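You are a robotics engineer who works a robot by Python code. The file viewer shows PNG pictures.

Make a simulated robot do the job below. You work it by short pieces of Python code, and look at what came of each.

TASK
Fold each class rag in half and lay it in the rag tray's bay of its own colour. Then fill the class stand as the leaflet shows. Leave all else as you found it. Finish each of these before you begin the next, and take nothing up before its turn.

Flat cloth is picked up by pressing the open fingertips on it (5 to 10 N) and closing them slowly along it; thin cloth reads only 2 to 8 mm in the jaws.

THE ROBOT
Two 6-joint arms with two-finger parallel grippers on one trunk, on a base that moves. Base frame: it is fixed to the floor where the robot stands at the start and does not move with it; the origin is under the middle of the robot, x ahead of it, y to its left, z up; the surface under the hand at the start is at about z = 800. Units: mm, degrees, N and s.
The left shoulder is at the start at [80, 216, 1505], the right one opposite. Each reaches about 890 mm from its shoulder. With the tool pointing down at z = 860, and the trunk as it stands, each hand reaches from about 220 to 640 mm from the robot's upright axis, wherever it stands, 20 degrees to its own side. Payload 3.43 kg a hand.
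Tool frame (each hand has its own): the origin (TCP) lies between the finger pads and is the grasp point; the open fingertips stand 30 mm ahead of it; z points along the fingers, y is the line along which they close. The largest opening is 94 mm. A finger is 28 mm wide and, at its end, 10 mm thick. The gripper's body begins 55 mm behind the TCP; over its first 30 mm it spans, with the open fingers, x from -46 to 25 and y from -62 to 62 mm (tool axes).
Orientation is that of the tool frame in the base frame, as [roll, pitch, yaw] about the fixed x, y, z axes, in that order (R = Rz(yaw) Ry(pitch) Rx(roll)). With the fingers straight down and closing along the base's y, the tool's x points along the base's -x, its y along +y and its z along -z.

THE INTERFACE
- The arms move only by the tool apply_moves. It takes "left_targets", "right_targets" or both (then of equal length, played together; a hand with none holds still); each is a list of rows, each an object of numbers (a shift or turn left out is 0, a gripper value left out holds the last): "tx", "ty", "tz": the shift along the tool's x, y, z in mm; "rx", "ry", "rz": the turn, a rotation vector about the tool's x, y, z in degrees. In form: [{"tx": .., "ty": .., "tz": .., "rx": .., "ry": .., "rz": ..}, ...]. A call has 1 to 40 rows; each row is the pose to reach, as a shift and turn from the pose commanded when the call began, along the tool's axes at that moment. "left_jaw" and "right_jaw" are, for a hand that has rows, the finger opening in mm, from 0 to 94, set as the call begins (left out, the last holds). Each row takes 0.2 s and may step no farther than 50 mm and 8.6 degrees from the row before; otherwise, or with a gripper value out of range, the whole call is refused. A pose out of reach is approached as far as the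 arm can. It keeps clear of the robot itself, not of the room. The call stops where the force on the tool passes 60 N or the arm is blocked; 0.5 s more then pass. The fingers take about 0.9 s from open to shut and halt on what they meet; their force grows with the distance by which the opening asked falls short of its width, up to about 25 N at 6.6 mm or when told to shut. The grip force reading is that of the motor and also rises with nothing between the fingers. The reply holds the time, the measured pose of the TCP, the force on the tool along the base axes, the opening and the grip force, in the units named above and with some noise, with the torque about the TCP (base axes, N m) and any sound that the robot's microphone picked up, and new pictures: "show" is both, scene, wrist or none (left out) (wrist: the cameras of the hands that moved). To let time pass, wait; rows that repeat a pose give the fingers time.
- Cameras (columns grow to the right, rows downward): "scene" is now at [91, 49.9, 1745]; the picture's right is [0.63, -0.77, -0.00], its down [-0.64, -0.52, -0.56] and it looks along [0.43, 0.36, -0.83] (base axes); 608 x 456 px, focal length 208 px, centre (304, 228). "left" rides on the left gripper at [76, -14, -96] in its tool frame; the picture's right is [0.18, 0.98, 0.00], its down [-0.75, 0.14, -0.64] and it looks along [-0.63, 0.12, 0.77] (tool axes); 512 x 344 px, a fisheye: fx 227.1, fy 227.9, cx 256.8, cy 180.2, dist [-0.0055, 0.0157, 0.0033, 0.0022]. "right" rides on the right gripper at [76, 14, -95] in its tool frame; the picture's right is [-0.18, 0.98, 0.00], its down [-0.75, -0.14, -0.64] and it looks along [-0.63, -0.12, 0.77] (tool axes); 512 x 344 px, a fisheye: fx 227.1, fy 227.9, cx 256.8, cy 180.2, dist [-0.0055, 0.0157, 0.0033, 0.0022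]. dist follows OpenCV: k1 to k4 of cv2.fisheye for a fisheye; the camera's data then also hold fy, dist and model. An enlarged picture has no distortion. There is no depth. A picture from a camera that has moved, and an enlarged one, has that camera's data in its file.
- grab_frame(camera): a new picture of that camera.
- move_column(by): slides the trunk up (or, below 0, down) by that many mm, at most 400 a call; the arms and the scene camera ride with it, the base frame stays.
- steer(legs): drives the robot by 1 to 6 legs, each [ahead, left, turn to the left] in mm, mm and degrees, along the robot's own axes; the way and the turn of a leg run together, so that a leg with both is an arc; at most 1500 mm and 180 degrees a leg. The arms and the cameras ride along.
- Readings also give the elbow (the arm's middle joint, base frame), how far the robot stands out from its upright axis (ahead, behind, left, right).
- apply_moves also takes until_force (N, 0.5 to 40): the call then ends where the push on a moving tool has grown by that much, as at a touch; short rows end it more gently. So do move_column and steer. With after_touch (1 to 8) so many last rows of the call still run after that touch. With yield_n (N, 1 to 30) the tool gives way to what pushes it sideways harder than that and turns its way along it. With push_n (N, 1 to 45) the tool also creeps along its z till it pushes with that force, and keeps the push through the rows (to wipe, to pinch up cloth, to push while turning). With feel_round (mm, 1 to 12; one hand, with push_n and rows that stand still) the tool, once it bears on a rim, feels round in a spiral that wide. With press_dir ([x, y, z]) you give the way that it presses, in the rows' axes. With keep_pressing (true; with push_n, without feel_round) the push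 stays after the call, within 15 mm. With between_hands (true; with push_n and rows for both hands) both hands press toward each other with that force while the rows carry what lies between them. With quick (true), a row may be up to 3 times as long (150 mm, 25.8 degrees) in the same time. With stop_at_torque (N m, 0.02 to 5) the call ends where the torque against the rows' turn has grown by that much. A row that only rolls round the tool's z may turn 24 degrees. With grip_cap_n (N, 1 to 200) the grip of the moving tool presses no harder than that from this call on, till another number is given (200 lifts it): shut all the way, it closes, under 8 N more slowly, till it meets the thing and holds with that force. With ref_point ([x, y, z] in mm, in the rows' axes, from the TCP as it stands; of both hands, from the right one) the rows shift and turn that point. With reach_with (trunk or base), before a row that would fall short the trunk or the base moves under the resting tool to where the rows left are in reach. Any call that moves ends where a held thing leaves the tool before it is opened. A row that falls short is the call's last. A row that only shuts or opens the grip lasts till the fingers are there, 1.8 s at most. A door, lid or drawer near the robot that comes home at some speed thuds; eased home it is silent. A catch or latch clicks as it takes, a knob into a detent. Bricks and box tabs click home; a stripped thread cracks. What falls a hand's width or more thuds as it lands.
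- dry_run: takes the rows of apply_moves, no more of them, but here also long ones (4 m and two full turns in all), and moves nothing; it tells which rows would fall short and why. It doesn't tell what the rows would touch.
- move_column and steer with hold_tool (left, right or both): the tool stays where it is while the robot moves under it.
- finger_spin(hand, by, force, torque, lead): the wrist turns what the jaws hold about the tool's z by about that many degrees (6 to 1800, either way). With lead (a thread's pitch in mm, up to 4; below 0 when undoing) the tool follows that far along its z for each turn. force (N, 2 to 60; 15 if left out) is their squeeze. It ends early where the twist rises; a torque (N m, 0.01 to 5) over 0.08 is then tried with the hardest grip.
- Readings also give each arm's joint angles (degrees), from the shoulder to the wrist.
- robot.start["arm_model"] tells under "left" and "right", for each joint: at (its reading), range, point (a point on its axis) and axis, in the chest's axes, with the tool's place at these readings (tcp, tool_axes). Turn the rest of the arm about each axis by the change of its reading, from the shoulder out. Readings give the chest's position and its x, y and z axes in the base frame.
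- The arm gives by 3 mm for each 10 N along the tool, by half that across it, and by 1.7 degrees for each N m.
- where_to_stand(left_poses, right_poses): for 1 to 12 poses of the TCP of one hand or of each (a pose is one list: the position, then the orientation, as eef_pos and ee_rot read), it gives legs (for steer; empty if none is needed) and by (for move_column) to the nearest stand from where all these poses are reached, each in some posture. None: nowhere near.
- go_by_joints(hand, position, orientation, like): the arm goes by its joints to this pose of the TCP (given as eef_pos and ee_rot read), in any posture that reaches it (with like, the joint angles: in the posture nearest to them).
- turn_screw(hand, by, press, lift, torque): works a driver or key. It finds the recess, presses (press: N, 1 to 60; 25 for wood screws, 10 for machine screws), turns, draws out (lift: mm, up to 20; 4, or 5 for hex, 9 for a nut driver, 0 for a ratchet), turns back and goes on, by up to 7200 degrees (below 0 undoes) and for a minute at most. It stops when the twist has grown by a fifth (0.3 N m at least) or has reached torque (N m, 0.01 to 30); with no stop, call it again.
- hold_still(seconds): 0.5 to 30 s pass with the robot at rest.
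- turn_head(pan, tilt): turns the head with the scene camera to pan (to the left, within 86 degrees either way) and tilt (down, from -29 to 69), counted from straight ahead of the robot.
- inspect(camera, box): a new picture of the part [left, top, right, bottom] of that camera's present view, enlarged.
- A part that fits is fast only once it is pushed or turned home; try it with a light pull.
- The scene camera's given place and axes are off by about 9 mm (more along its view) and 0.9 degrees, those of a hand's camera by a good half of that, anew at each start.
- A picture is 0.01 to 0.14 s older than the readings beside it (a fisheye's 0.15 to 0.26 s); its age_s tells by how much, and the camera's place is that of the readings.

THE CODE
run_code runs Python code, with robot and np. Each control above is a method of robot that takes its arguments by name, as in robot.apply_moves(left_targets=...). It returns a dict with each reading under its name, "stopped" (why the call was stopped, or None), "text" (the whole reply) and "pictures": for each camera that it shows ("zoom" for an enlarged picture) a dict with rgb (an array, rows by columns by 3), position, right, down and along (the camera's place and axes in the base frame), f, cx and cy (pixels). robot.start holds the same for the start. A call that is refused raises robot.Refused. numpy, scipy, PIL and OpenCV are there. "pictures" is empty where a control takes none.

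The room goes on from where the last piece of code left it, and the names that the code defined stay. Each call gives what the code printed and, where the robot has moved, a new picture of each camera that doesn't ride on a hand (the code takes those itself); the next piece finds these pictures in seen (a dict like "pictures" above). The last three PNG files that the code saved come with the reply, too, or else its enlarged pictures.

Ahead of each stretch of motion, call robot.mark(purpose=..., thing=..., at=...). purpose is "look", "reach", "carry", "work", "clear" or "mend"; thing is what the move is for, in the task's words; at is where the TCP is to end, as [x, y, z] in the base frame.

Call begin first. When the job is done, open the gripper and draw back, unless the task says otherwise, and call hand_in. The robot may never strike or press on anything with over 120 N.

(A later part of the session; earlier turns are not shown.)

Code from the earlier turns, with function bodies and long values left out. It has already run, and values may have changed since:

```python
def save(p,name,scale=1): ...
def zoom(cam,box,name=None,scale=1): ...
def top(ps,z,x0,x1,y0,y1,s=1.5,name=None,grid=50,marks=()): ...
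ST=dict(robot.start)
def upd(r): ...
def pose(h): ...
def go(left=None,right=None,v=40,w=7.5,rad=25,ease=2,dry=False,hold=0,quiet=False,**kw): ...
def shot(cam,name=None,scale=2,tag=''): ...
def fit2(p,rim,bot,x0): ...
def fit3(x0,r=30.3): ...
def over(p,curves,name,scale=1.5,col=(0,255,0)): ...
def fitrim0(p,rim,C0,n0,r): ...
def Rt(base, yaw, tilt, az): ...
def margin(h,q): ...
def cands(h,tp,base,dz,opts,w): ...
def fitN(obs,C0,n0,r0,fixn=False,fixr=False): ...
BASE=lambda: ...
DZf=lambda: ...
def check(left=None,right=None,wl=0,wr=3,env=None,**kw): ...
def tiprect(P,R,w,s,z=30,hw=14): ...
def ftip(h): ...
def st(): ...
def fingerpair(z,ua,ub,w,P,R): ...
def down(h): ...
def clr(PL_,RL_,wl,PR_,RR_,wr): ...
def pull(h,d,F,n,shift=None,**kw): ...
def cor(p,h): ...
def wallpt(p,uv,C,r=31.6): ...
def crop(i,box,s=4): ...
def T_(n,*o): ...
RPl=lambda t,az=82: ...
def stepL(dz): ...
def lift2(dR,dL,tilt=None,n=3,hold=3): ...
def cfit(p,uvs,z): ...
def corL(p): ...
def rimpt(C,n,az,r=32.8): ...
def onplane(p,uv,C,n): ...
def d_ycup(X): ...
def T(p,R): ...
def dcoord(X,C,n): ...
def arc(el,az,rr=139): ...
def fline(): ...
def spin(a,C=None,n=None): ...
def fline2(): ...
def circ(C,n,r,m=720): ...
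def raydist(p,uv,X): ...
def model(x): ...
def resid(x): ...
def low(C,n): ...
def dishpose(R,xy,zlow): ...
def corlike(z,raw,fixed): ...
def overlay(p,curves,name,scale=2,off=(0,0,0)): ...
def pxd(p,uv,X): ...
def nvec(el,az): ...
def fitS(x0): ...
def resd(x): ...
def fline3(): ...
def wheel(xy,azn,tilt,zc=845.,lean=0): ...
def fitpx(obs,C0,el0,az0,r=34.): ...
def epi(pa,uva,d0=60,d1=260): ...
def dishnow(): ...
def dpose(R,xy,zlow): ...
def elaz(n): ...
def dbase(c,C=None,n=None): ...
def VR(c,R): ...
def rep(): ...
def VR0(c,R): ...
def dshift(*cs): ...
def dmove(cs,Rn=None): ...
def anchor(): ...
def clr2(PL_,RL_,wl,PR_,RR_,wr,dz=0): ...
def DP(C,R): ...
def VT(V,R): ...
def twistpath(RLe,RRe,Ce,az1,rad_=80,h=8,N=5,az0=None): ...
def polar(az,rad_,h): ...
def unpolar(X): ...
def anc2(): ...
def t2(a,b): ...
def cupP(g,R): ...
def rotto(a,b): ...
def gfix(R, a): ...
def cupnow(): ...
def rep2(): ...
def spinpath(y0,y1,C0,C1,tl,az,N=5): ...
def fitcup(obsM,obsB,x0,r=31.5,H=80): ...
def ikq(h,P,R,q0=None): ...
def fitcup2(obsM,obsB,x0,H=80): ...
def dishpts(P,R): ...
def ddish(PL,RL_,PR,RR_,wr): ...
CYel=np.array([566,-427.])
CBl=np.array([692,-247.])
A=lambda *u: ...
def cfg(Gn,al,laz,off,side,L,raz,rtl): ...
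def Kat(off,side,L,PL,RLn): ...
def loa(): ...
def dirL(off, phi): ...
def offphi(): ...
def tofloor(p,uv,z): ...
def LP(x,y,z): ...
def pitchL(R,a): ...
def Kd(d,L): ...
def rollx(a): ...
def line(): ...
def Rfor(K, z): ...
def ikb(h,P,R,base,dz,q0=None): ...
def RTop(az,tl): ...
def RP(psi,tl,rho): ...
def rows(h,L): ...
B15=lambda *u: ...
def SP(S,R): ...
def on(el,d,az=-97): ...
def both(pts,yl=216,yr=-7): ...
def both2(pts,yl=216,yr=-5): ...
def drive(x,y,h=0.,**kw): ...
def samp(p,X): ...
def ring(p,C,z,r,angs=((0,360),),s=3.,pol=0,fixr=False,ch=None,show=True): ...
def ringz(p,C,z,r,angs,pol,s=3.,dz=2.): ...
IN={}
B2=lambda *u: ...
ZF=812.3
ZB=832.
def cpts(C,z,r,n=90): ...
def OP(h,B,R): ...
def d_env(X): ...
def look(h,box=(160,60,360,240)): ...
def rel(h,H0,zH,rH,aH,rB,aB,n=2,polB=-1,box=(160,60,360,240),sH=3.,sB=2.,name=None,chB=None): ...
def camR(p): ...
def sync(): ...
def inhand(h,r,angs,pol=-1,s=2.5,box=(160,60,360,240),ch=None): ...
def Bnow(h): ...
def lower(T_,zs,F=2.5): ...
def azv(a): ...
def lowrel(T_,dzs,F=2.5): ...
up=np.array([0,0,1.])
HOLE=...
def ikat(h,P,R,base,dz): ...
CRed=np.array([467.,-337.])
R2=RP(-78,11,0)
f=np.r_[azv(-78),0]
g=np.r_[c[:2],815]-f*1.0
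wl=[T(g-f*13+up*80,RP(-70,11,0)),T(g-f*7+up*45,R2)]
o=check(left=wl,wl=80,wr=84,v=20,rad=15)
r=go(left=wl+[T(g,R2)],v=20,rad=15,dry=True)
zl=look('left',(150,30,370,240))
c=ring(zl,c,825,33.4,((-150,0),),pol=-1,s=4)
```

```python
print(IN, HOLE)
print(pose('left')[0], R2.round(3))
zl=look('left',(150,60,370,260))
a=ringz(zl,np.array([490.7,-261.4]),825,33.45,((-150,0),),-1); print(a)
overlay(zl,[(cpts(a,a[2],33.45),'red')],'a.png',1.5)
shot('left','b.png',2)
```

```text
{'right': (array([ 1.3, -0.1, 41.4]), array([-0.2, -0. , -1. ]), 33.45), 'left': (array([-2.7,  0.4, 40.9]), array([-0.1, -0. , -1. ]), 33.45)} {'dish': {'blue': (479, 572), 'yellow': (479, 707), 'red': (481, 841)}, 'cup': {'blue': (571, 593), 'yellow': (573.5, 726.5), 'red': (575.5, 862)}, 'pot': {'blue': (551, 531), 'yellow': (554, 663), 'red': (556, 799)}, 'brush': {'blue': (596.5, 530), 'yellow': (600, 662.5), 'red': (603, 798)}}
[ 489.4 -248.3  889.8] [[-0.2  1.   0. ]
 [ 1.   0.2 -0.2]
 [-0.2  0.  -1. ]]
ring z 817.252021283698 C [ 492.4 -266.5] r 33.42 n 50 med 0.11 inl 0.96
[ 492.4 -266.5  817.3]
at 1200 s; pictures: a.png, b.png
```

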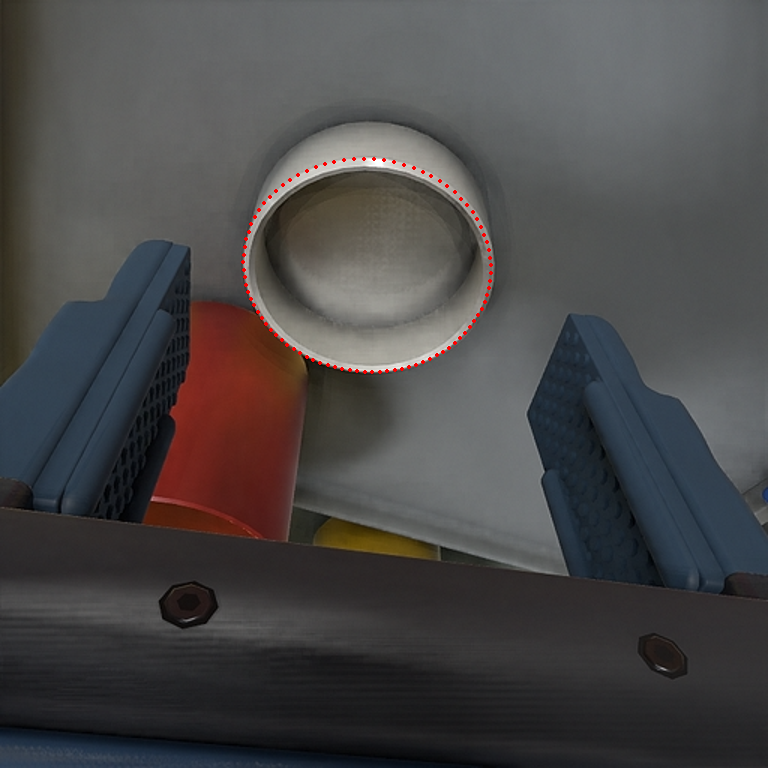

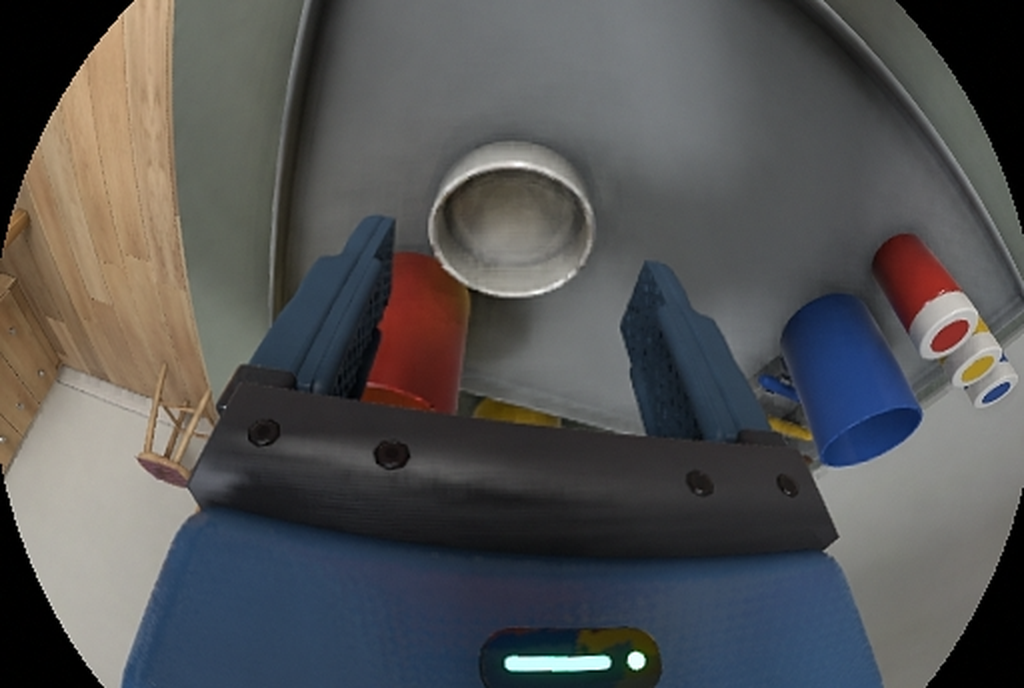

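```python
zl=look('left',(200,60,310,170))
print(zl['position'], zl.get('age_s'))
for z in (825,821,817):
    ring(zl,[491.5,-264],z,32.5,((-170,20),),s=3,pol=-1)
a=ring(zl,[491.5,-264],804,33,((50,150),),s=5,pol=-1)
a2=ring(zl,[491.5,-264],804,33.45,((50,150),),s=5,pol=-1,fixr=True)
overlay(zl,[(cpts(a2,804,33.45),'red')],'a.png',1.5)
print(ST['chest position'])
r=robot.grab_frame(camera='left'); print(r['text'])
```

```text
[ 458.4 -166.1  969.2] 0.212
ring z 825 C [ 490.7 -261.6] r 31.63 n 64 med 0.09 inl 0.84
ring z 821 C [ 491.6 -264.3] r 32.51 n 64 med 0.1 inl 0.84
ring z 817 C [ 492.5 -266.9] r 33.4 n 64 med 0.1 inl 0.88
ring z 804 C [ 491.7 -263. ] r 32.64 n 34 med 0.0 inl 1.0
ring z 804 C [ 491.9 -263.9] r 33.45 n 34 med 0.1 inl 1.0
[34.5, -9.6, 1365.6]
taken
at 1200 s; pictures: a.png
```

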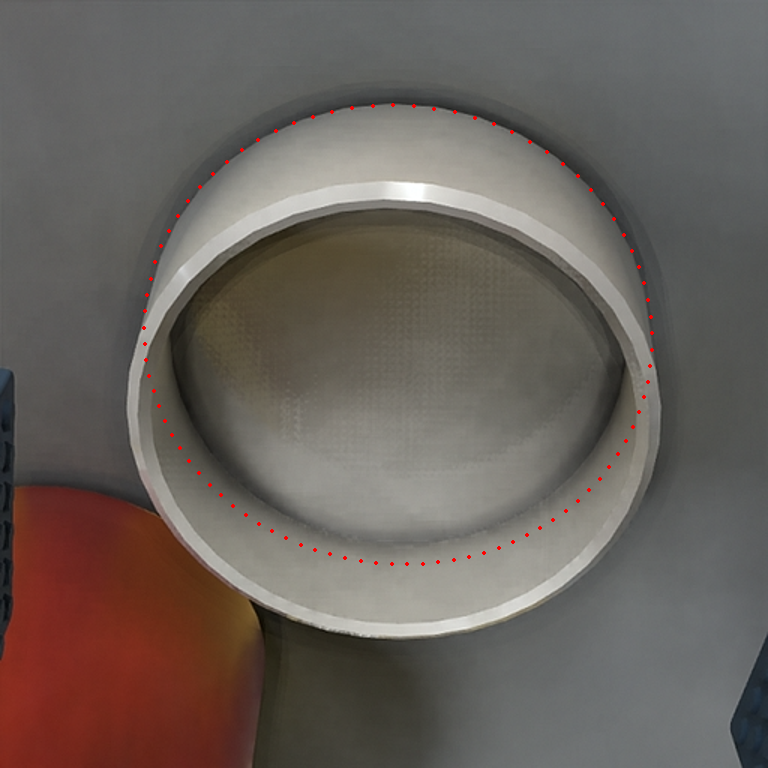

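```python
C=np.array([491.7,-264.3])
tp=np.r_[C+2.0*azv(-78)[:2],813.5]
L=[T([tp[0]-.6,tp[1]+3,838],R2),T(tp,R2)]
o=check(left=L,wl=79,wr=84,v=15,rad=10); print(o.round()[:,0])
r=go(left=L,v=15,rad=10,dry=True)
```

```text
rows 6 min envL,envR,arms,-ikL,-ikR [  7.  81. 112.  -0.  -0.] at [5 0 1 3 0]
[29. 26. 22. 19. 11.  7.]
dry 6 rows: every row is in reach
at 1200 s; pictures: scene
```

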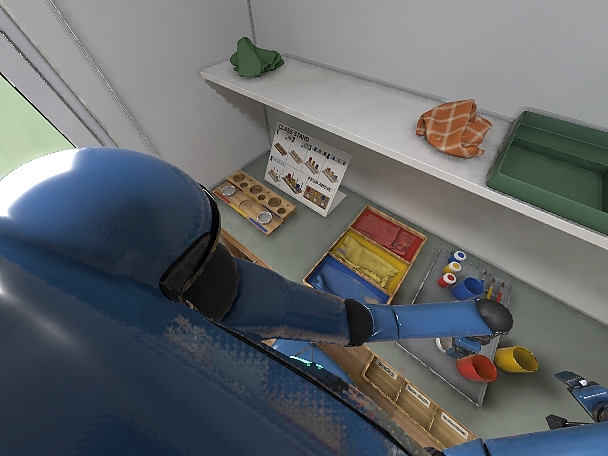

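```python
robot.mark(purpose='reach',thing='third dish',at=[float(x) for x in L[-1][0]])
r=go(left=L,v=12,rad=10,until_force=4); st()
if r['stopped'] is None:
    r=upd(robot.apply_moves(left_targets=[{}],left_jaw=0,grip_cap_n=12)); print(r['text'])
sync(); st(); look('left'); shot('left','b.png',2)
```

```text
t 1202.3 stopped: None chest [  34.5   -9.6 1365.6]
  left [ 492.5 -262.4  841.9] [179.8  11.1 101.7] F [0.2 0.2 0.3] w 78.8 g 0.0 q [-49.  38.  49.   5. -77. -30.]
  right [ 491.  -471.7  996.6] [-179.8   34.8  149. ] F [-0.5 -0.3  0.4] w 84.0 g 0.0 q [ 33.   3. 123.   1. -92.  -2.]
  > left joints allow a turn about the tool's z of: [140.0, -200.0]
t 1202.3 None | L tip [ 493.8 -268.   812.5] F [0.2, 0.2, 0.3] w 78.8 | R tip [ 505.6 -480.6  972. ] F [-0.5, -0.3, 0.4] w 84.0
time_s: 1204.0
left_eef_pos: [492.4, -262.0, 841.9]
left_ee_rot: [179.8, 11.1, 101.7]
left_wrist_force: [0.7, -0.6, 0.9]
left_mean force: [-0.07, -0.11, 0.1]
left_ft_torque: [0.0, 0.01, 0.0]
left_gripper_width: 67.1
left_grip_force: 12.0
left_joint angles: [-49.0, 37.6, 0.0, 48.9, 5.1, -76.7, -29.6]
left_elbow: [274.9, 14.4, 1099.4]
right_eef_pos: [490.8, -471.8, 996.6]
right_ee_rot: [-179.8, 34.8, 149.0]
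right_wrist_force: [0.2, -0.1, -0.7]
right_mean force: [-0.19, 0.01, -0.15]
right_ft_torque: [-0.01, -0.01, 0.0]
right_gripper_width: 84.0
right_grip_force: 0.1
right_joint angles: [33.4, 3.3, 0.0, 123.3, 1.4, -91.7, -2.3]
right_elbow: [159.4, -257.3, 1005.7]
left joints allow a turn about the tool's z of: [140.0, -200.0]
trunk travel left (down, up): [-696.0, 144.0]
robot x, y, heading: [39.3, -5.8, -0.3]
stands out: [511.0, 373.0, 324.0, 520.0]
chest position: [34.4, -9.6, 1365.6]
chest axes: [[1.0, -0.007, -0.0001], [0.007, 1.0, 0.0001], [0.0001, -0.0001, 1.0]]
head pan, tilt: [39.3, 55.8]
t 1204.0 None | L tip [ 493.2 -266.   813.7] F [0.7, -0.6, 0.9] w 67.1 | R tip [ 505.9 -481.6  970.8] F [0.2, -0.1, -0.7] w 84.0
at 1204 s; pictures: scene, b.png
```

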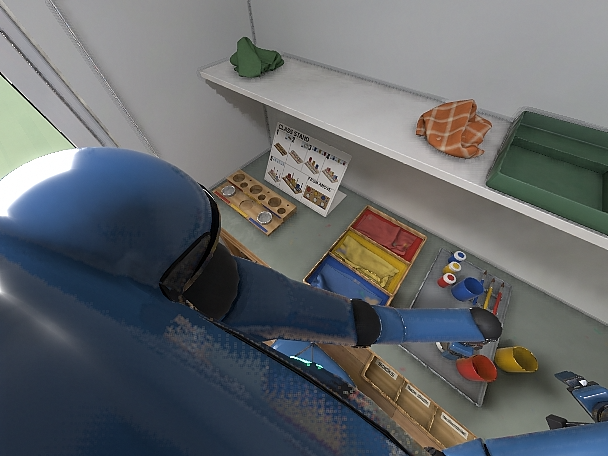

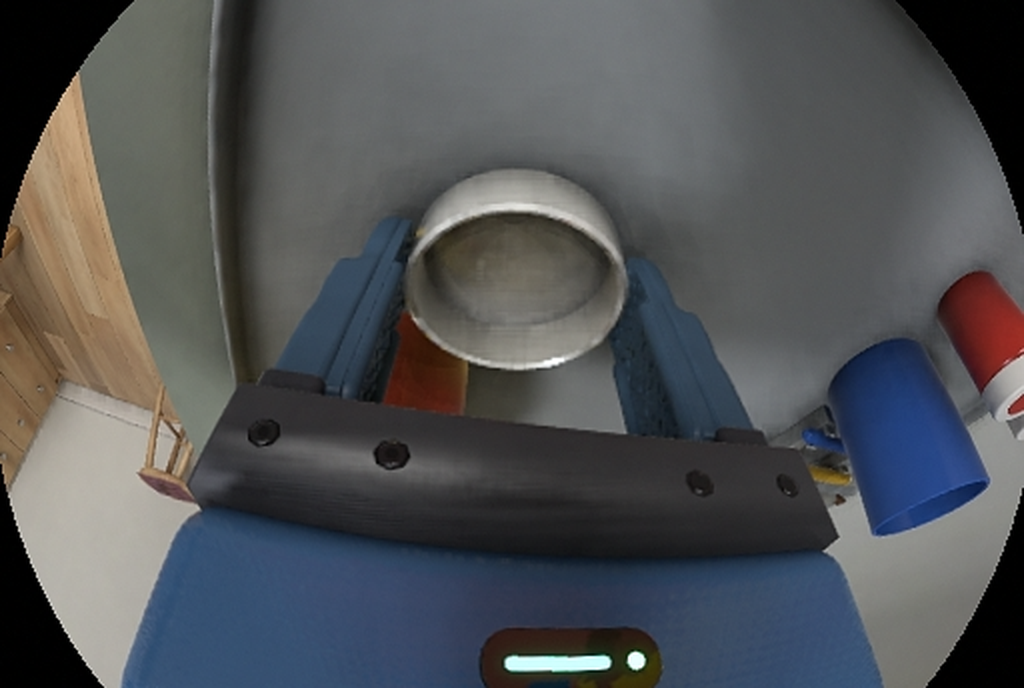

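```python
P,R=pose('left')
IN['left']=(R.T@(np.r_[492.5,-265,801]-P),R.T@np.array([0,0,1.]),33.45)
inhand('left',33.45,((45,160),),s=4)
zl=look('left'); print(ringz(zl,Bnow('left')[:2],822,33.45,((-170,20),),-1), Bnow('left'))
overlay(zl,[(cpts(Bnow('left'),Bnow('left')[2],33.45),'red')],'a.png',1.5)
Rp=RP(25,11,0)
Hy=np.array([479,707.])
L=[OP('left',[492.5,-262,850],R2),OP('left',[520,-200,900],RP(-70,11,0)),OP('left',[600,0,900],RP(-45,11,0)),OP('left',[620,250,900],RP(-15,11,0)),OP('left',[545,520,890],RP(12,11,0)),OP('left',[490,680,865],RP(24,11,0)),OP('left',[479,707,836],Rp)]
o=check(left=L,wl=67,wr=84,v=42,rad=60); print(o.round()[:,0]); 
r=go(left=L,v=42,rad=60,dry=True)
```

```text
ring z 804.5277442990309 C [ 493.3 -264.4] r 33.45 n 39 med 0.0 inl 0.97
left in hand [ 3.3  0.4 38.7] was [ 3.5 -0.6 42.2]
ring z 822.2533471149234 C [ 493.5 -265.8] r 33.47 n 62 med 0.1 inl 0.97
[ 493.5 -265.8  822.3] [ 493.3 -264.4  804.5]
rows 28 min envL,envR,arms,-ikL,-ikR [ 19.  82. 115.  -0.  -0.] at [ 0  0  1 24  0]
[19. 28. 46. 77. 95. 90. 80. 80. 80. 80. 80. 80. 80. 80. 47. 28. 25. 37. 49. 59. 65. 62. 57. 51. 46. 35. 24. 20.]
dry 28 rows: every row is in reach
at 1204 s; pictures: scene, a.png
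```

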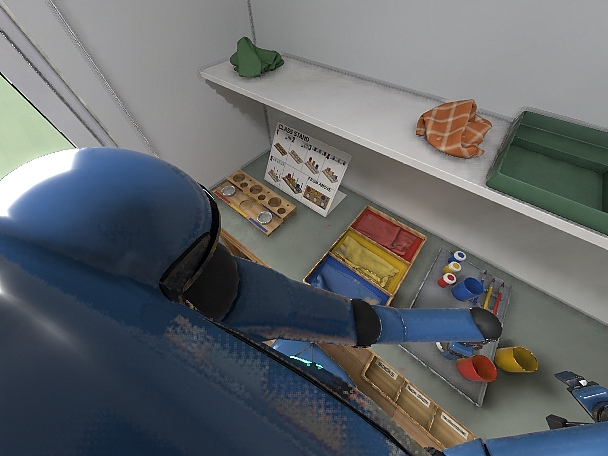

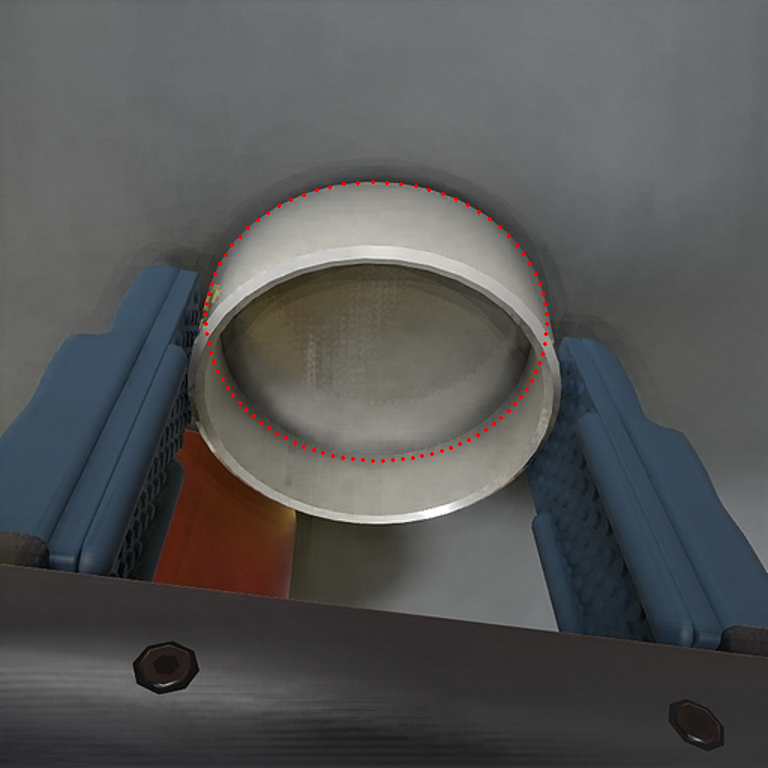

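```python
L=[OP('left',[493,-263,850],R2),OP('left',[520,-200,895],RP(-70,11,0)),OP('left',[595,0,890],RP(-45,11,0)),OP('left',[605,240,885],RP(-15,11,0)),OP('left',[530,500,880],RP(10,11,0)),OP('left',[488,680,862],RP(24,11,0)),OP('left',[479,707,836],Rp)]
o=check(left=L,wl=67,wr=84,v=42,rad=60); print(o.round()[:,0]); assert o[:,0].min()>12 and o[:,3].min()>-1
r=go(left=L,v=42,rad=60,dry=True); assert 'every row' in r['text']
robot.mark(purpose='carry',thing='third dish',at=[float(x) for x in L[-1][0]])
r=go(left=L,v=42,rad=60); sync(); st()
d=rel('left',Hy,ZF,34.6,((150,260),),33.45,((150,260),),n=2,sH=5)
```

```text
rows 27 min envL,envR,arms,-ikL,-ikR [ 19.  82. 116.  -0.  -0.] at [ 0  0  1 23  0]
[19. 28. 48. 81. 91. 80. 72. 71. 70. 70. 69. 68. 67. 66. 46. 44. 50. 63. 63. 54. 54. 49. 46. 43. 34. 24. 20.]
dry 27 rows: every row is in reach
t 1209.9 stopped: None chest [  34.4   -9.2 1365.6]
  left [474.2 705.8 871. ] [-179.9   11.  -154.7] F [ 0.   0.4 -1. ] w 67.2 g 11.5 q [ 57.  41.  49.   6. -80. -32.]
  right [ 490.9 -471.5  996.7] [-179.8   34.8  149. ] F [-0.4 -0.1  0.9] w 84.0 g 0.1 q [ 33.   3. 123.   1. -92.  -2.]
  > left joints allow a turn about the tool's z of: [140.0, -200.0]
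t 1209.9 None | L tip [479.1 708.8 842.4] F [0.0, 0.4, -1.0] w 67.2 | R tip [ 506.  -481.3  971. ] F [-0.4, -0.1, 0.9] w 84.0
left offset [[2.54, -2.13], [2.52, -2.11]] hole [479.9 706.4] held [477.4 708.6] B [477.5 708.4 833.2] camz [950.3 950.3]
at 1210 s; pictures: scene, left.png
```

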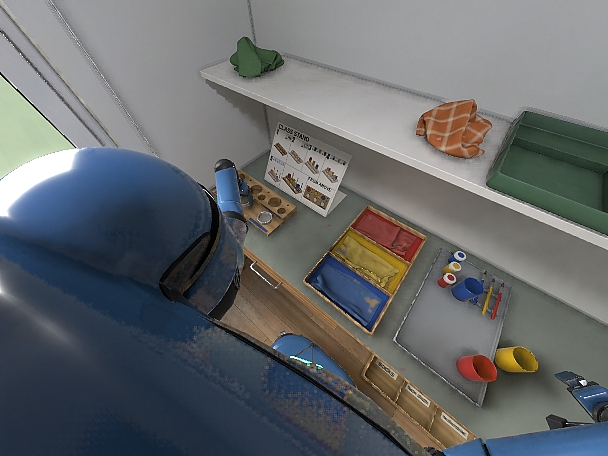

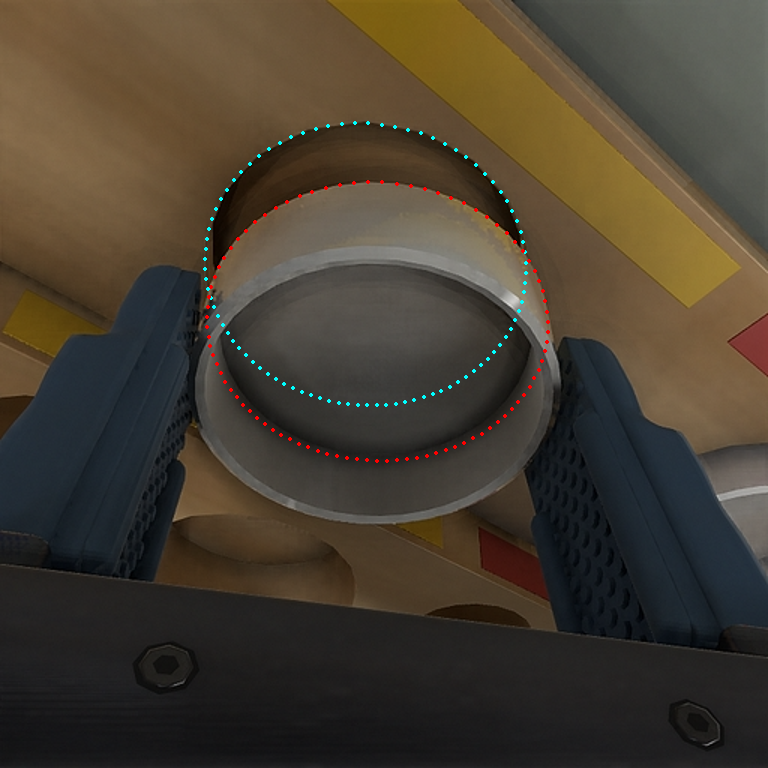

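```python
zl=look('left'); print(ringz(zl,[479.9,706.4],ZF,34.6,((115,295),),1))
print(ring(zl,[479.9,706.4],ZF,34.6,((115,295),),pol=1))
print(pose('left')[0], ST['left_eef_pos'])
```

```text
ring z 809.7188818674083 C [480.8 707.1] r 34.68 n 52 med 0.12 inl 0.92
[480.8 707.1 809.7]
ring z 812.3 C [479.4 706.2] r 34.05 n 52 med 0.1 inl 0.92
[479.4 706.2  34. ]
[473.7 706.4 871.8] [473.74421154211234, 706.4078495508526, 871.78202363937]
at 1210 s; pictures: 2532_zoom.png
```

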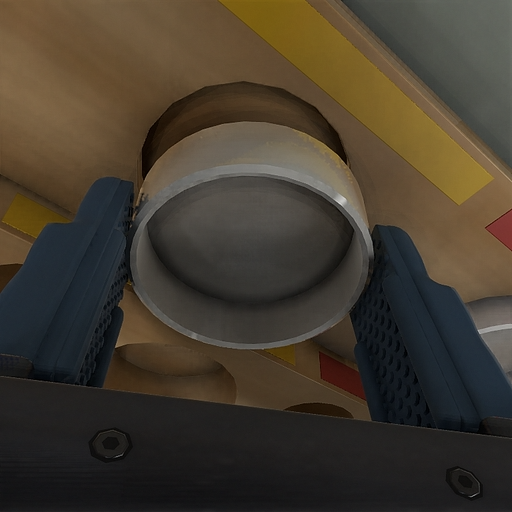

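```python
robot.mark(purpose='carry',thing='third dish',at=[477.,704.,843.])
lower({'left':(3.0,-1.8)},[824,817,812,808,804,801],F=2.5)
zl=look('left'); save(zl,'a.png',1.5) if False else None
d=rel('left',[480.4,706.8],ZF-1.5,34.6,((150,260),),33.45,((150,260),),n=1,sH=1.5,sB=1.)
```

```text
stopped in row 5 (left hand): the force on the tool changed by as much as was asked; the commanded pose now lies on the row's line, as far along as the tool got [('left', array([479.9, 706.1, 810.2]), [0.3, -0.1, 0.0])]
left offset [[0.36, 0.08]] hole [480.4 706.3] held [480.  706.2] B [479.9 706.1 810.2] camz [927.6]
at 1212 s; pictures: scene, left.png
```

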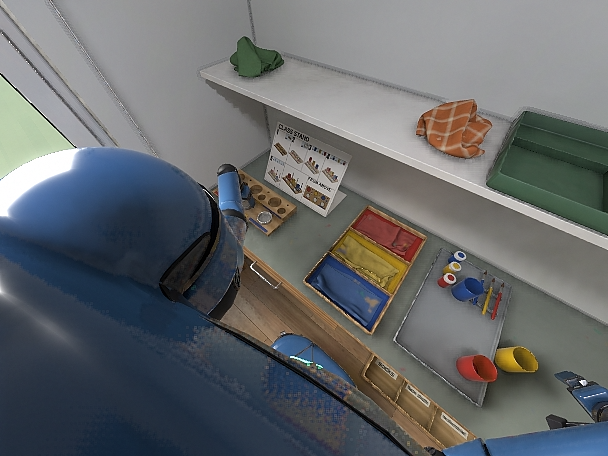

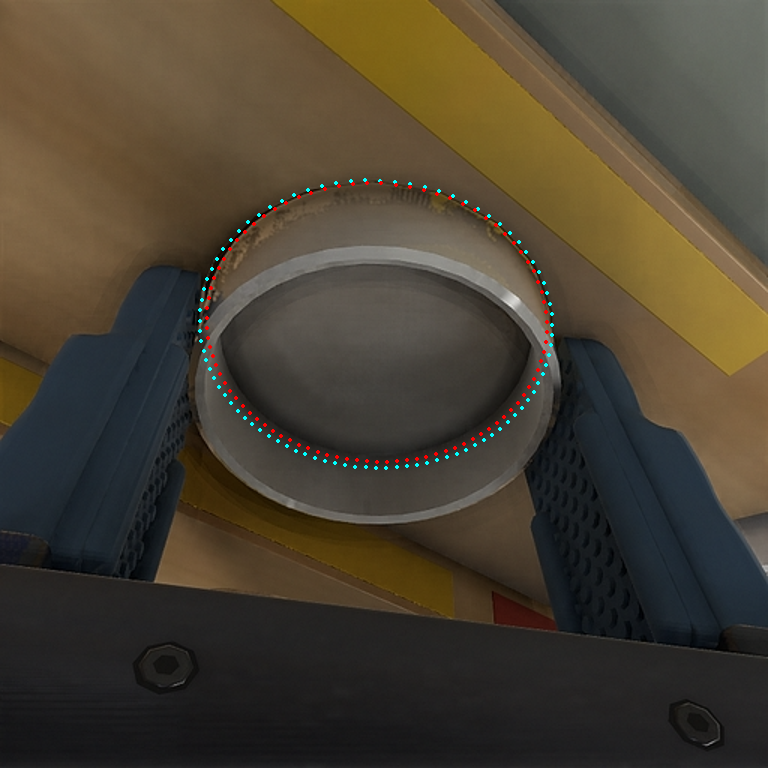

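```python
zoom('left',[200,90,280,170],'a.png',1.5); zoom('left',[240,90,320,170],'b.png',1.5)
print(ST['left_wrist_force'],ST['left_ft_torque'])
```

```text
[0.3, -0.1, 0.0] [0.01, 0.0, 0.01]
at 1212 s; pictures: a.png, b.png
```

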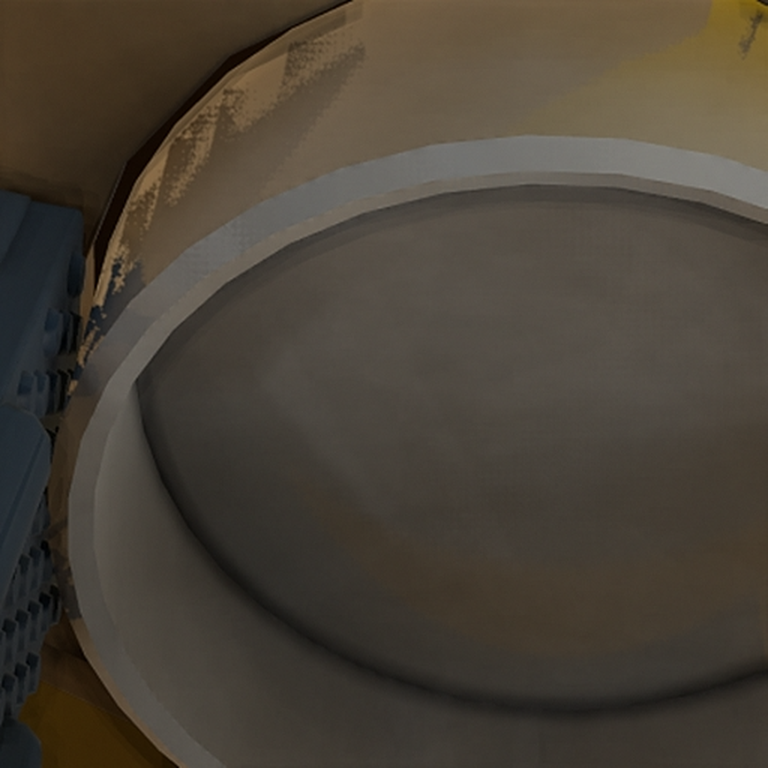

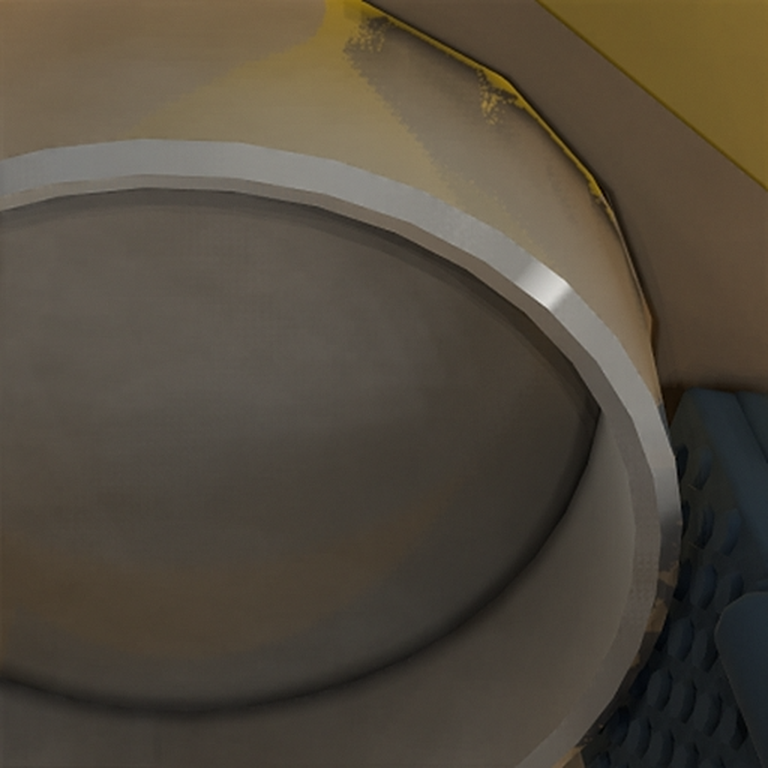

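```python
P,R=pose('left'); u=azv(-50)
robot.mark(purpose='work',thing='third dish',at=[float(x) for x in P+u*1.2+np.array([0,0,-5])])
r=upd(robot.apply_moves(left_targets=rows('left',[(P+u*k,R) for k in (.3,.6,.9,1.2,1.2)]),push_n=3,press_dir=down('left'))); print(r['text'][:400]); sync(); print(Bnow('left'))
zoom('left',[190,60,330,200],'a.png',1.5)
```

```text
Traceback (most recent call last):
  File "code658", line 2, in <module>
    robot.mark(purpose='work',thing='third dish',at=[float(x) for x in P+u*1.2+np.array([0,0,-5])])
                                                                       ~^~~~~~
ValueError: operands could not be broadcast together with shapes (3,) (2,)
at 1212 s; pictures: none, as the robot has not moved
```

```python
def az3(a): return np.array([np.cos(np.radians(a)),np.sin(np.radians(a)),0.])
P,R=pose('left'); u=az3(-50)
robot.mark(purpose='work',thing='third dish',at=[float(x) for x in P+u*1.2+np.array([0,0,-5])])
r=upd(robot.apply_moves(left_targets=rows('left',[(P+u*k,R) for k in (.3,.6,.9,1.2,1.2)]),push_n=3,press_dir=down('left'))); print(r['text'][:400]); sync(); print(Bnow('left'))
zoom('left',[190,60,330,200],'a.png',1.5)
```

```text
time_s: 1212.9
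left_eef_pos: [475.5, 702.9, 847.3]
left_ee_rot: [-179.7, 11.1, -154.9]
left_wrist_force: [-1.2, 0.4, 2.9]
left_ft_torque: [-0.08, -0.02, -0.03]
left_gripper_width: 67.2
left_grip_force: 11.7
left_joint angles: [56.4, 41.4, 0.0, 42.9, 6.1, -75.0, -31.9]
left_elbow: [266.4, 428.5, 1119.5]
right_eef_pos: [490.9, -471.9, 995.3]
right_ee_rot: [-179.8, 34.8, 149.0]
right_wrist_force: [0.
[479.8 704.2 809.6]
at 1213 s; pictures: scene, a.png
```

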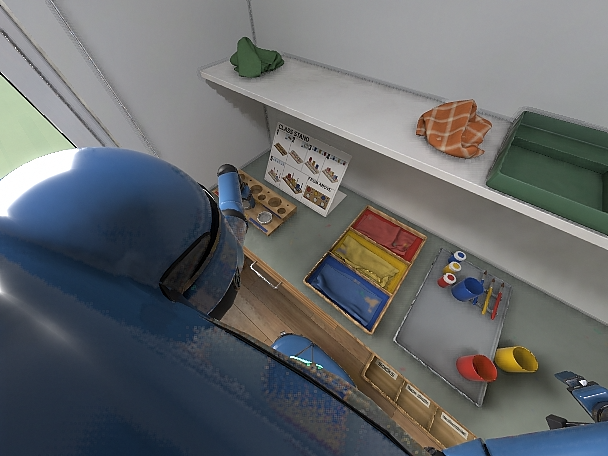

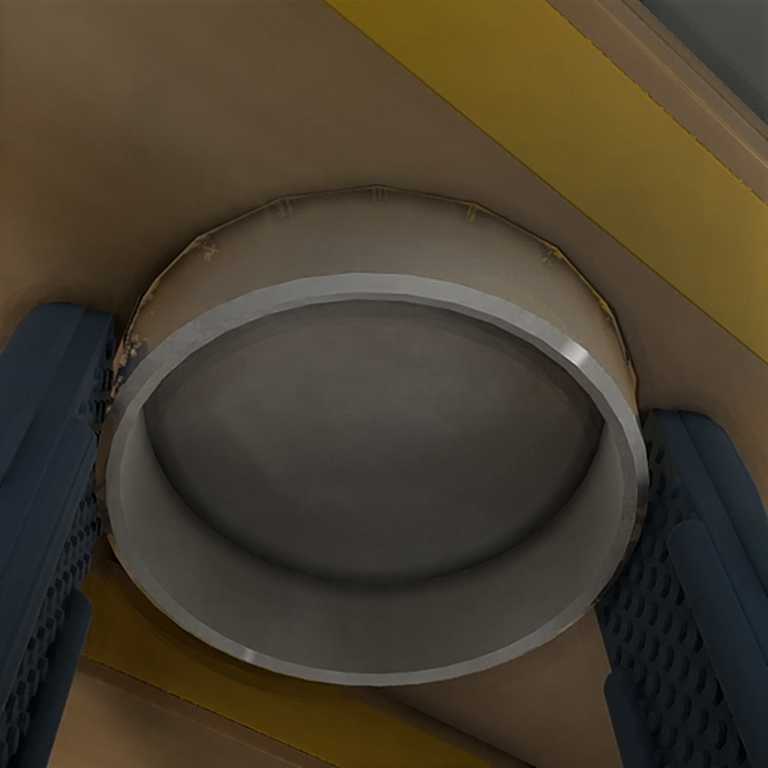

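```python
from PIL import Image
def gam(p,name,s=1.5,g=.6):
    a=(255*(np.array(p['rgb'])/255.)**g).astype(np.uint8); Image.fromarray(a).resize((int(a.shape[1]*s),int(a.shape[0]*s)),Image.LANCZOS).save(name)
gam(zoom('left',[195,80,265,150]),'a.png'); gam(zoom('left',[255,80,325,150]),'b.png')
r=upd(robot.hold_still(seconds=0.5)) if False else None
print(ST['left_wrist_force'],ST['left_ft_torque'])
```

```text
[-1.2, 0.4, 2.9] [-0.08, -0.02, -0.03]
at 1213 s; pictures: a.png, b.png
```

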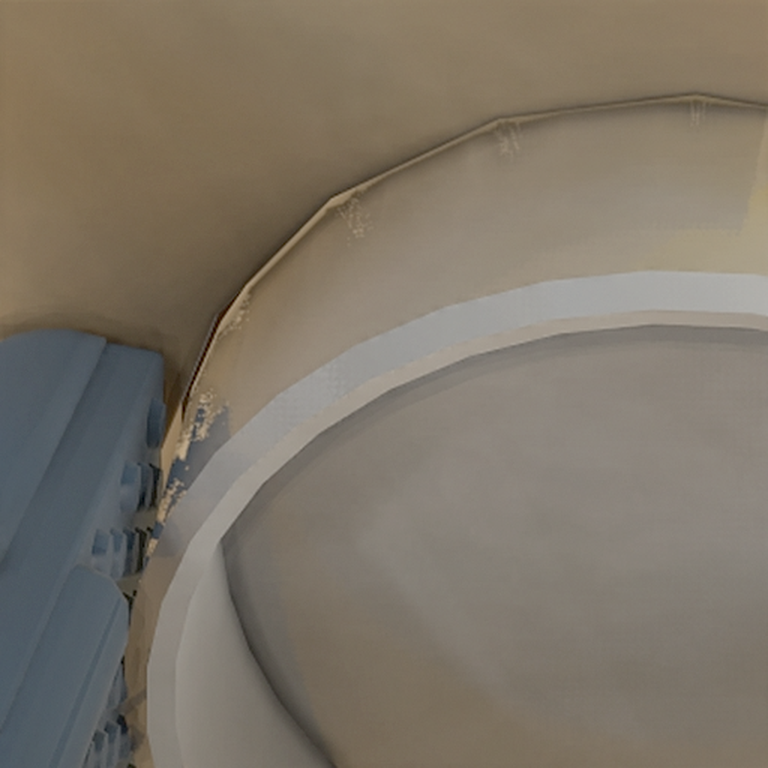

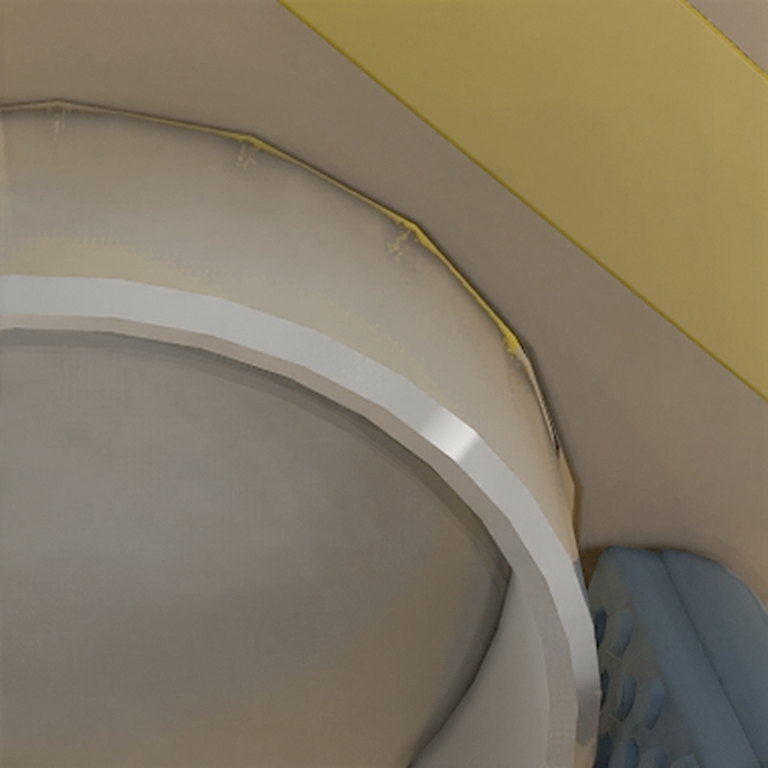

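```python
zl=look('left',(190,60,330,200)); B=Bnow('left'); print(B)
for z in (B[2],B[2]+2,B[2]+4,B[2]+6):
    ring(zl,B[:2],z,34.,((135,275),),s=2.5,pol=0,fixr=False)
a=ringz(zl,B[:2],B[2]+18,33.45,((-60,120),),-1); print('rim',a)
a=ringz(zl,B[:2],B[2]+18,33.45,((135,275),),-1); print('rim near',a)
overlay(zl,[(cpts(B,B[2],33.45),'red')],'a.png',1.5)
```

```text
[479.8 704.2 809.6]
ring z 809.6220248565262 C [483.8 706.7] r 35.81 n 47 med 0.22 inl 0.77
ring z 811.6220248565262 C [482.5 705.8] r 35.24 n 47 med 0.21 inl 0.79
ring z 813.6220248565262 C [481.2 704.9] r 34.71 n 47 med 0.24 inl 0.79
ring z 815.6220248565262 C [479.7 704. ] r 34.05 n 47 med 0.17 inl 0.79
ring z 827.3740451621269 C [481.1 704.7] r 33.43 n 60 med 0.1 inl 0.9
rim [481.1 704.7 827.4]
ring z 828.5890033969563 C [479.6 704.6] r 33.48 n 47 med 0.09 inl 0.91
rim near [479.5 704.6 828.6]
at 1213 s; pictures: a.png
```

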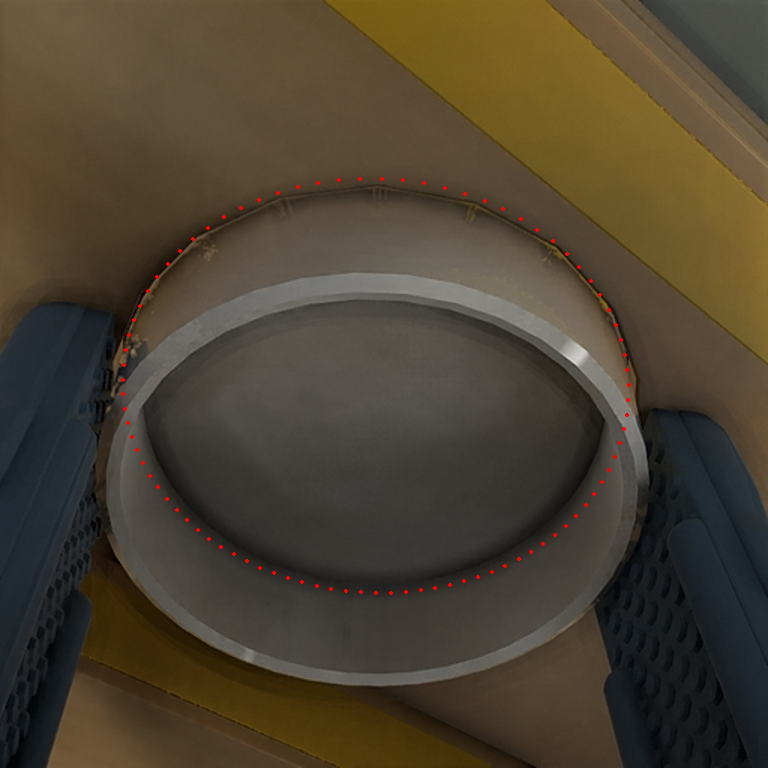

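```python
P,R=pose('left')
robot.mark(purpose='clear',thing='third dish',at=[float(x) for x in P+np.array([0,0,70])])
upd(robot.apply_moves(left_targets=[{}],left_jaw=80))
r=upd(robot.apply_moves(left_targets=rows('left',[(P+np.array([0,0,k]),R) for k in (6,20,45,70)])))
sync(); st()
zl=look('left',(140,20,380,260)); a=ringz(zl,[480,705],826,33.45,((-60,120),),-1); print(a)
shot('left','b.png',2); gam(zl,'a.png',1.5,.8)
```

```text
t 1215.1 None | L tip [480.6 710.4 887.6] F [0.1, -0.1, 1.1] w 80.2 | R tip [ 506.  -481.1  971.2] F [-0.5, 0.4, 0.9] w 84.0
ring z 829.7235056258904 C [478.  704.5] r 33.45 n 60 med 0.1 inl 0.98
[478.  704.5 829.7]
at 1215 s; pictures: scene, b.png, a.png
```

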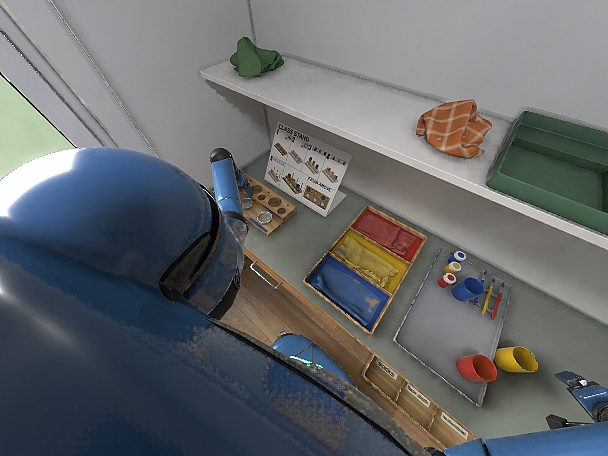

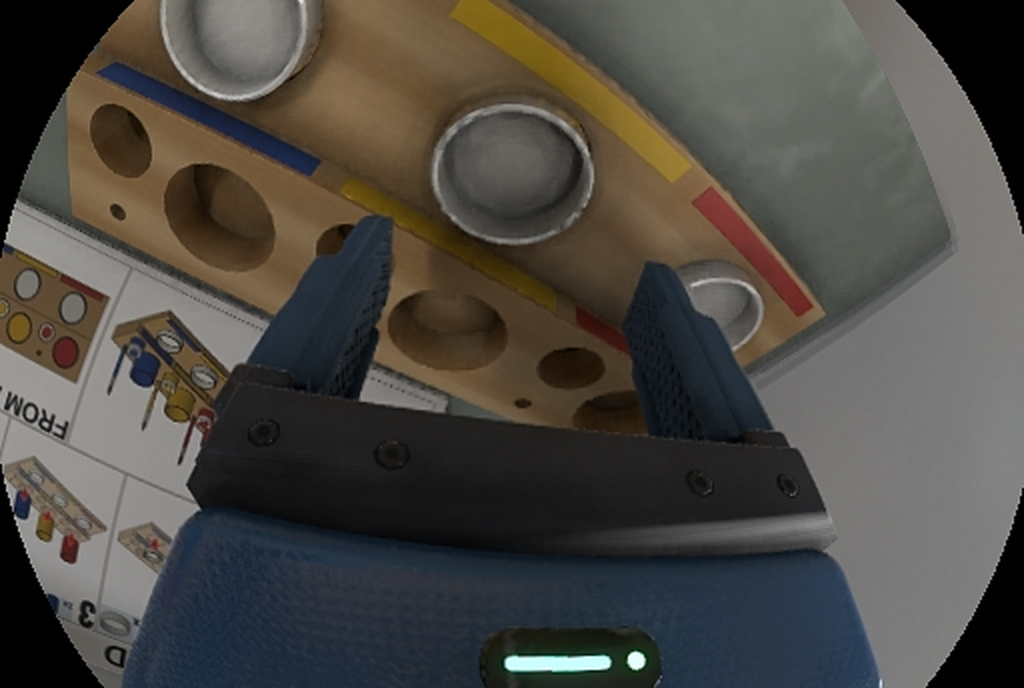

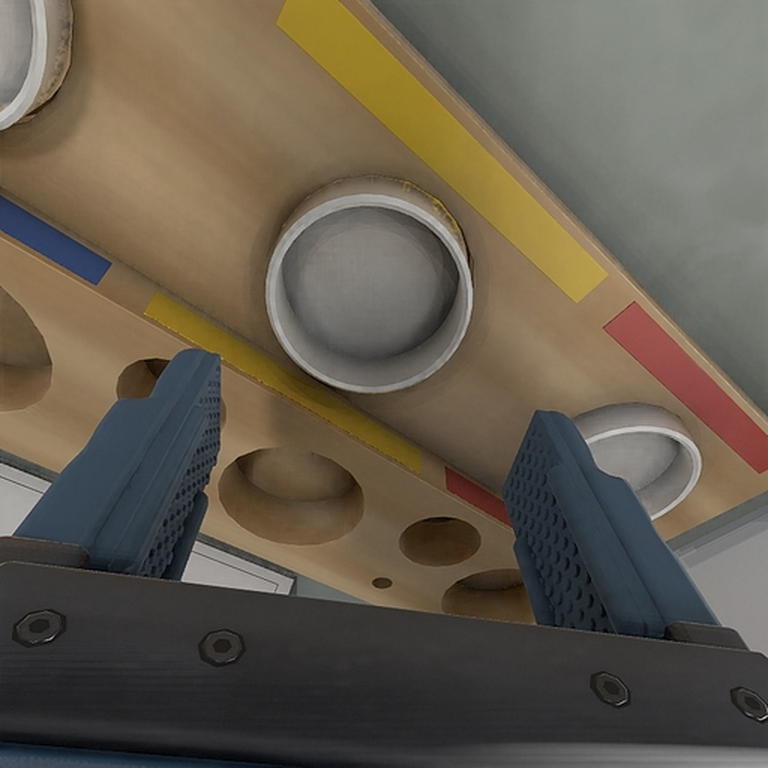

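```python
zl=look('left',(200,30,320,150))
for an in (((-60,120),),((120,300),),((0,360),),((30,210),),((210,390),)):
    print(an,ringz(zl,[478,704.5],829,33.45,an,-1))
zb=look('left',(60,0,190,90)); 
print('blue',ringz(zb,[479,571],829,33.45,((-60,110),),-1))
zr=look('left',(310,100,410,200)); 
print('red',ringz(zr,[480,840],829,33.45,((60,260),),-1))
overlay(zr,[(cpts([480,840],829,33.45),'red')],'a.png',1)
z1=look('left',(30,30,160,160))
ring(z1,[571,593],ZB,32.5,s=5,pol=1); ring(z1,[551,531],ZB,19.7,s=5,pol=1); ring(z1,[596.5,530],ZB,5.5,s=4,pol=1)
z2=look('left',(180,120,320,220))
ring(z2,[573.5,726.5],ZB,32.5,s=5,pol=1); ring(z2,[556,799],ZB,19.7,s=5,pol=1); ring(z2,[603,798],ZB,5.5,s=4,pol=1)
top([z1],ZB,510,640,480,650,4,'b.png',20)
```

```text
ring z 829.0855661335595 C [478.6 704.6] r 33.45 n 60 med 0.01 inl 0.92
((-60, 120),) [478.6 704.6 829.1]
ring z 829.1386788849165 C [478.8 704.9] r 33.44 n 60 med 0.09 inl 0.95
((120, 300),) [478.8 704.9 829.1]
ring z 828.4870320803559 C [479. 705.] r 33.45 n 120 med 0.09 inl 0.92
((0, 360),) [479.  704.9 828.5]
ring z 827.3942666787825 C [479.2 705.4] r 33.47 n 60 med 0.08 inl 0.97
((30, 210),) [479.3 705.4 827.4]
ring z 827.8066006040721 C [479.5 705. ] r 33.45 n 60 med 0.01 inl 0.97
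((210, 390),) [479.5 705.  827.8]
ring z 831.8082881702096 C [474.4 573.5] r 33.46 n 57 med 0.19 inl 0.89
blue [474.4 573.5 831.8]
ring z 824.0982138065352 C [481.7 842.9] r 33.49 n 58 med 0.02 inl 1.0
red [481.7 842.9 824.1]
ring z 832.0 C [572.8 592.4] r 33.61 n 120 med 0.18 inl 0.93
ring z 832.0 C [552.8 527.9] r 20.53 n 120 med 0.1 inl 1.0
ring z 832.0 C [600.1 527. ] r 5.73 n 120 med 0.09 inl 1.0
ring z 832.0 C [573.7 729.5] r 33.03 n 114 med 0.19 inl 0.98
ring z 832.0 C [555.1 802.1] r 19.92 n 120 med 0.1 inl 1.0
ring z 832.0 C [601.3 801.1] r 5.52 n 120 med 0.1 inl 1.0
at 1215 s; pictures: a.png, b.png
```

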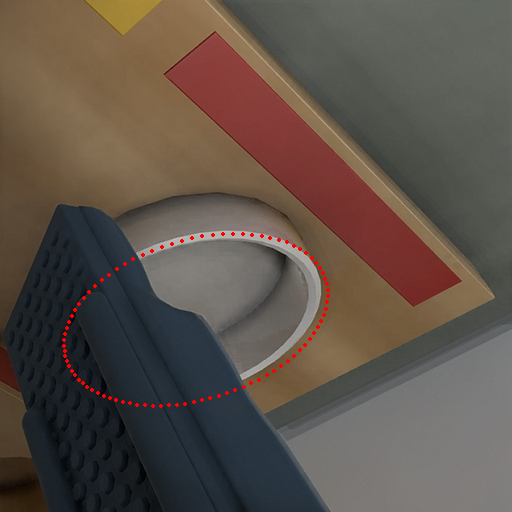

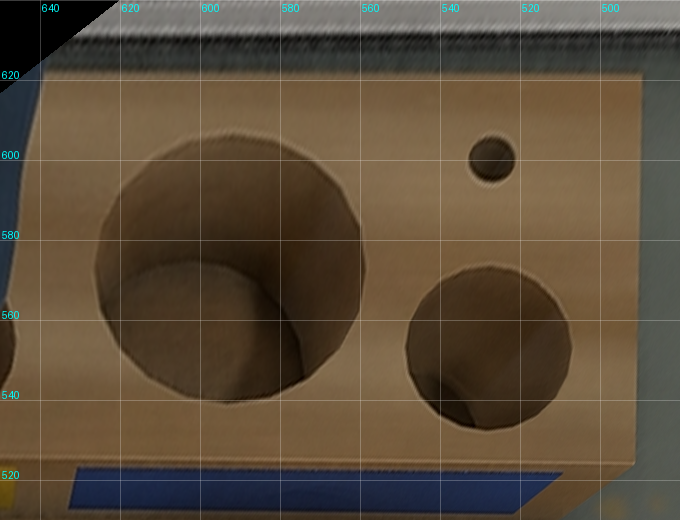

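```python
shot('right','a.png',2); print(CRed,CYel,CBl)
```

```text
[ 467. -337.] [ 566. -427.] [ 692. -247.]
at 1215 s; pictures: a.png
```

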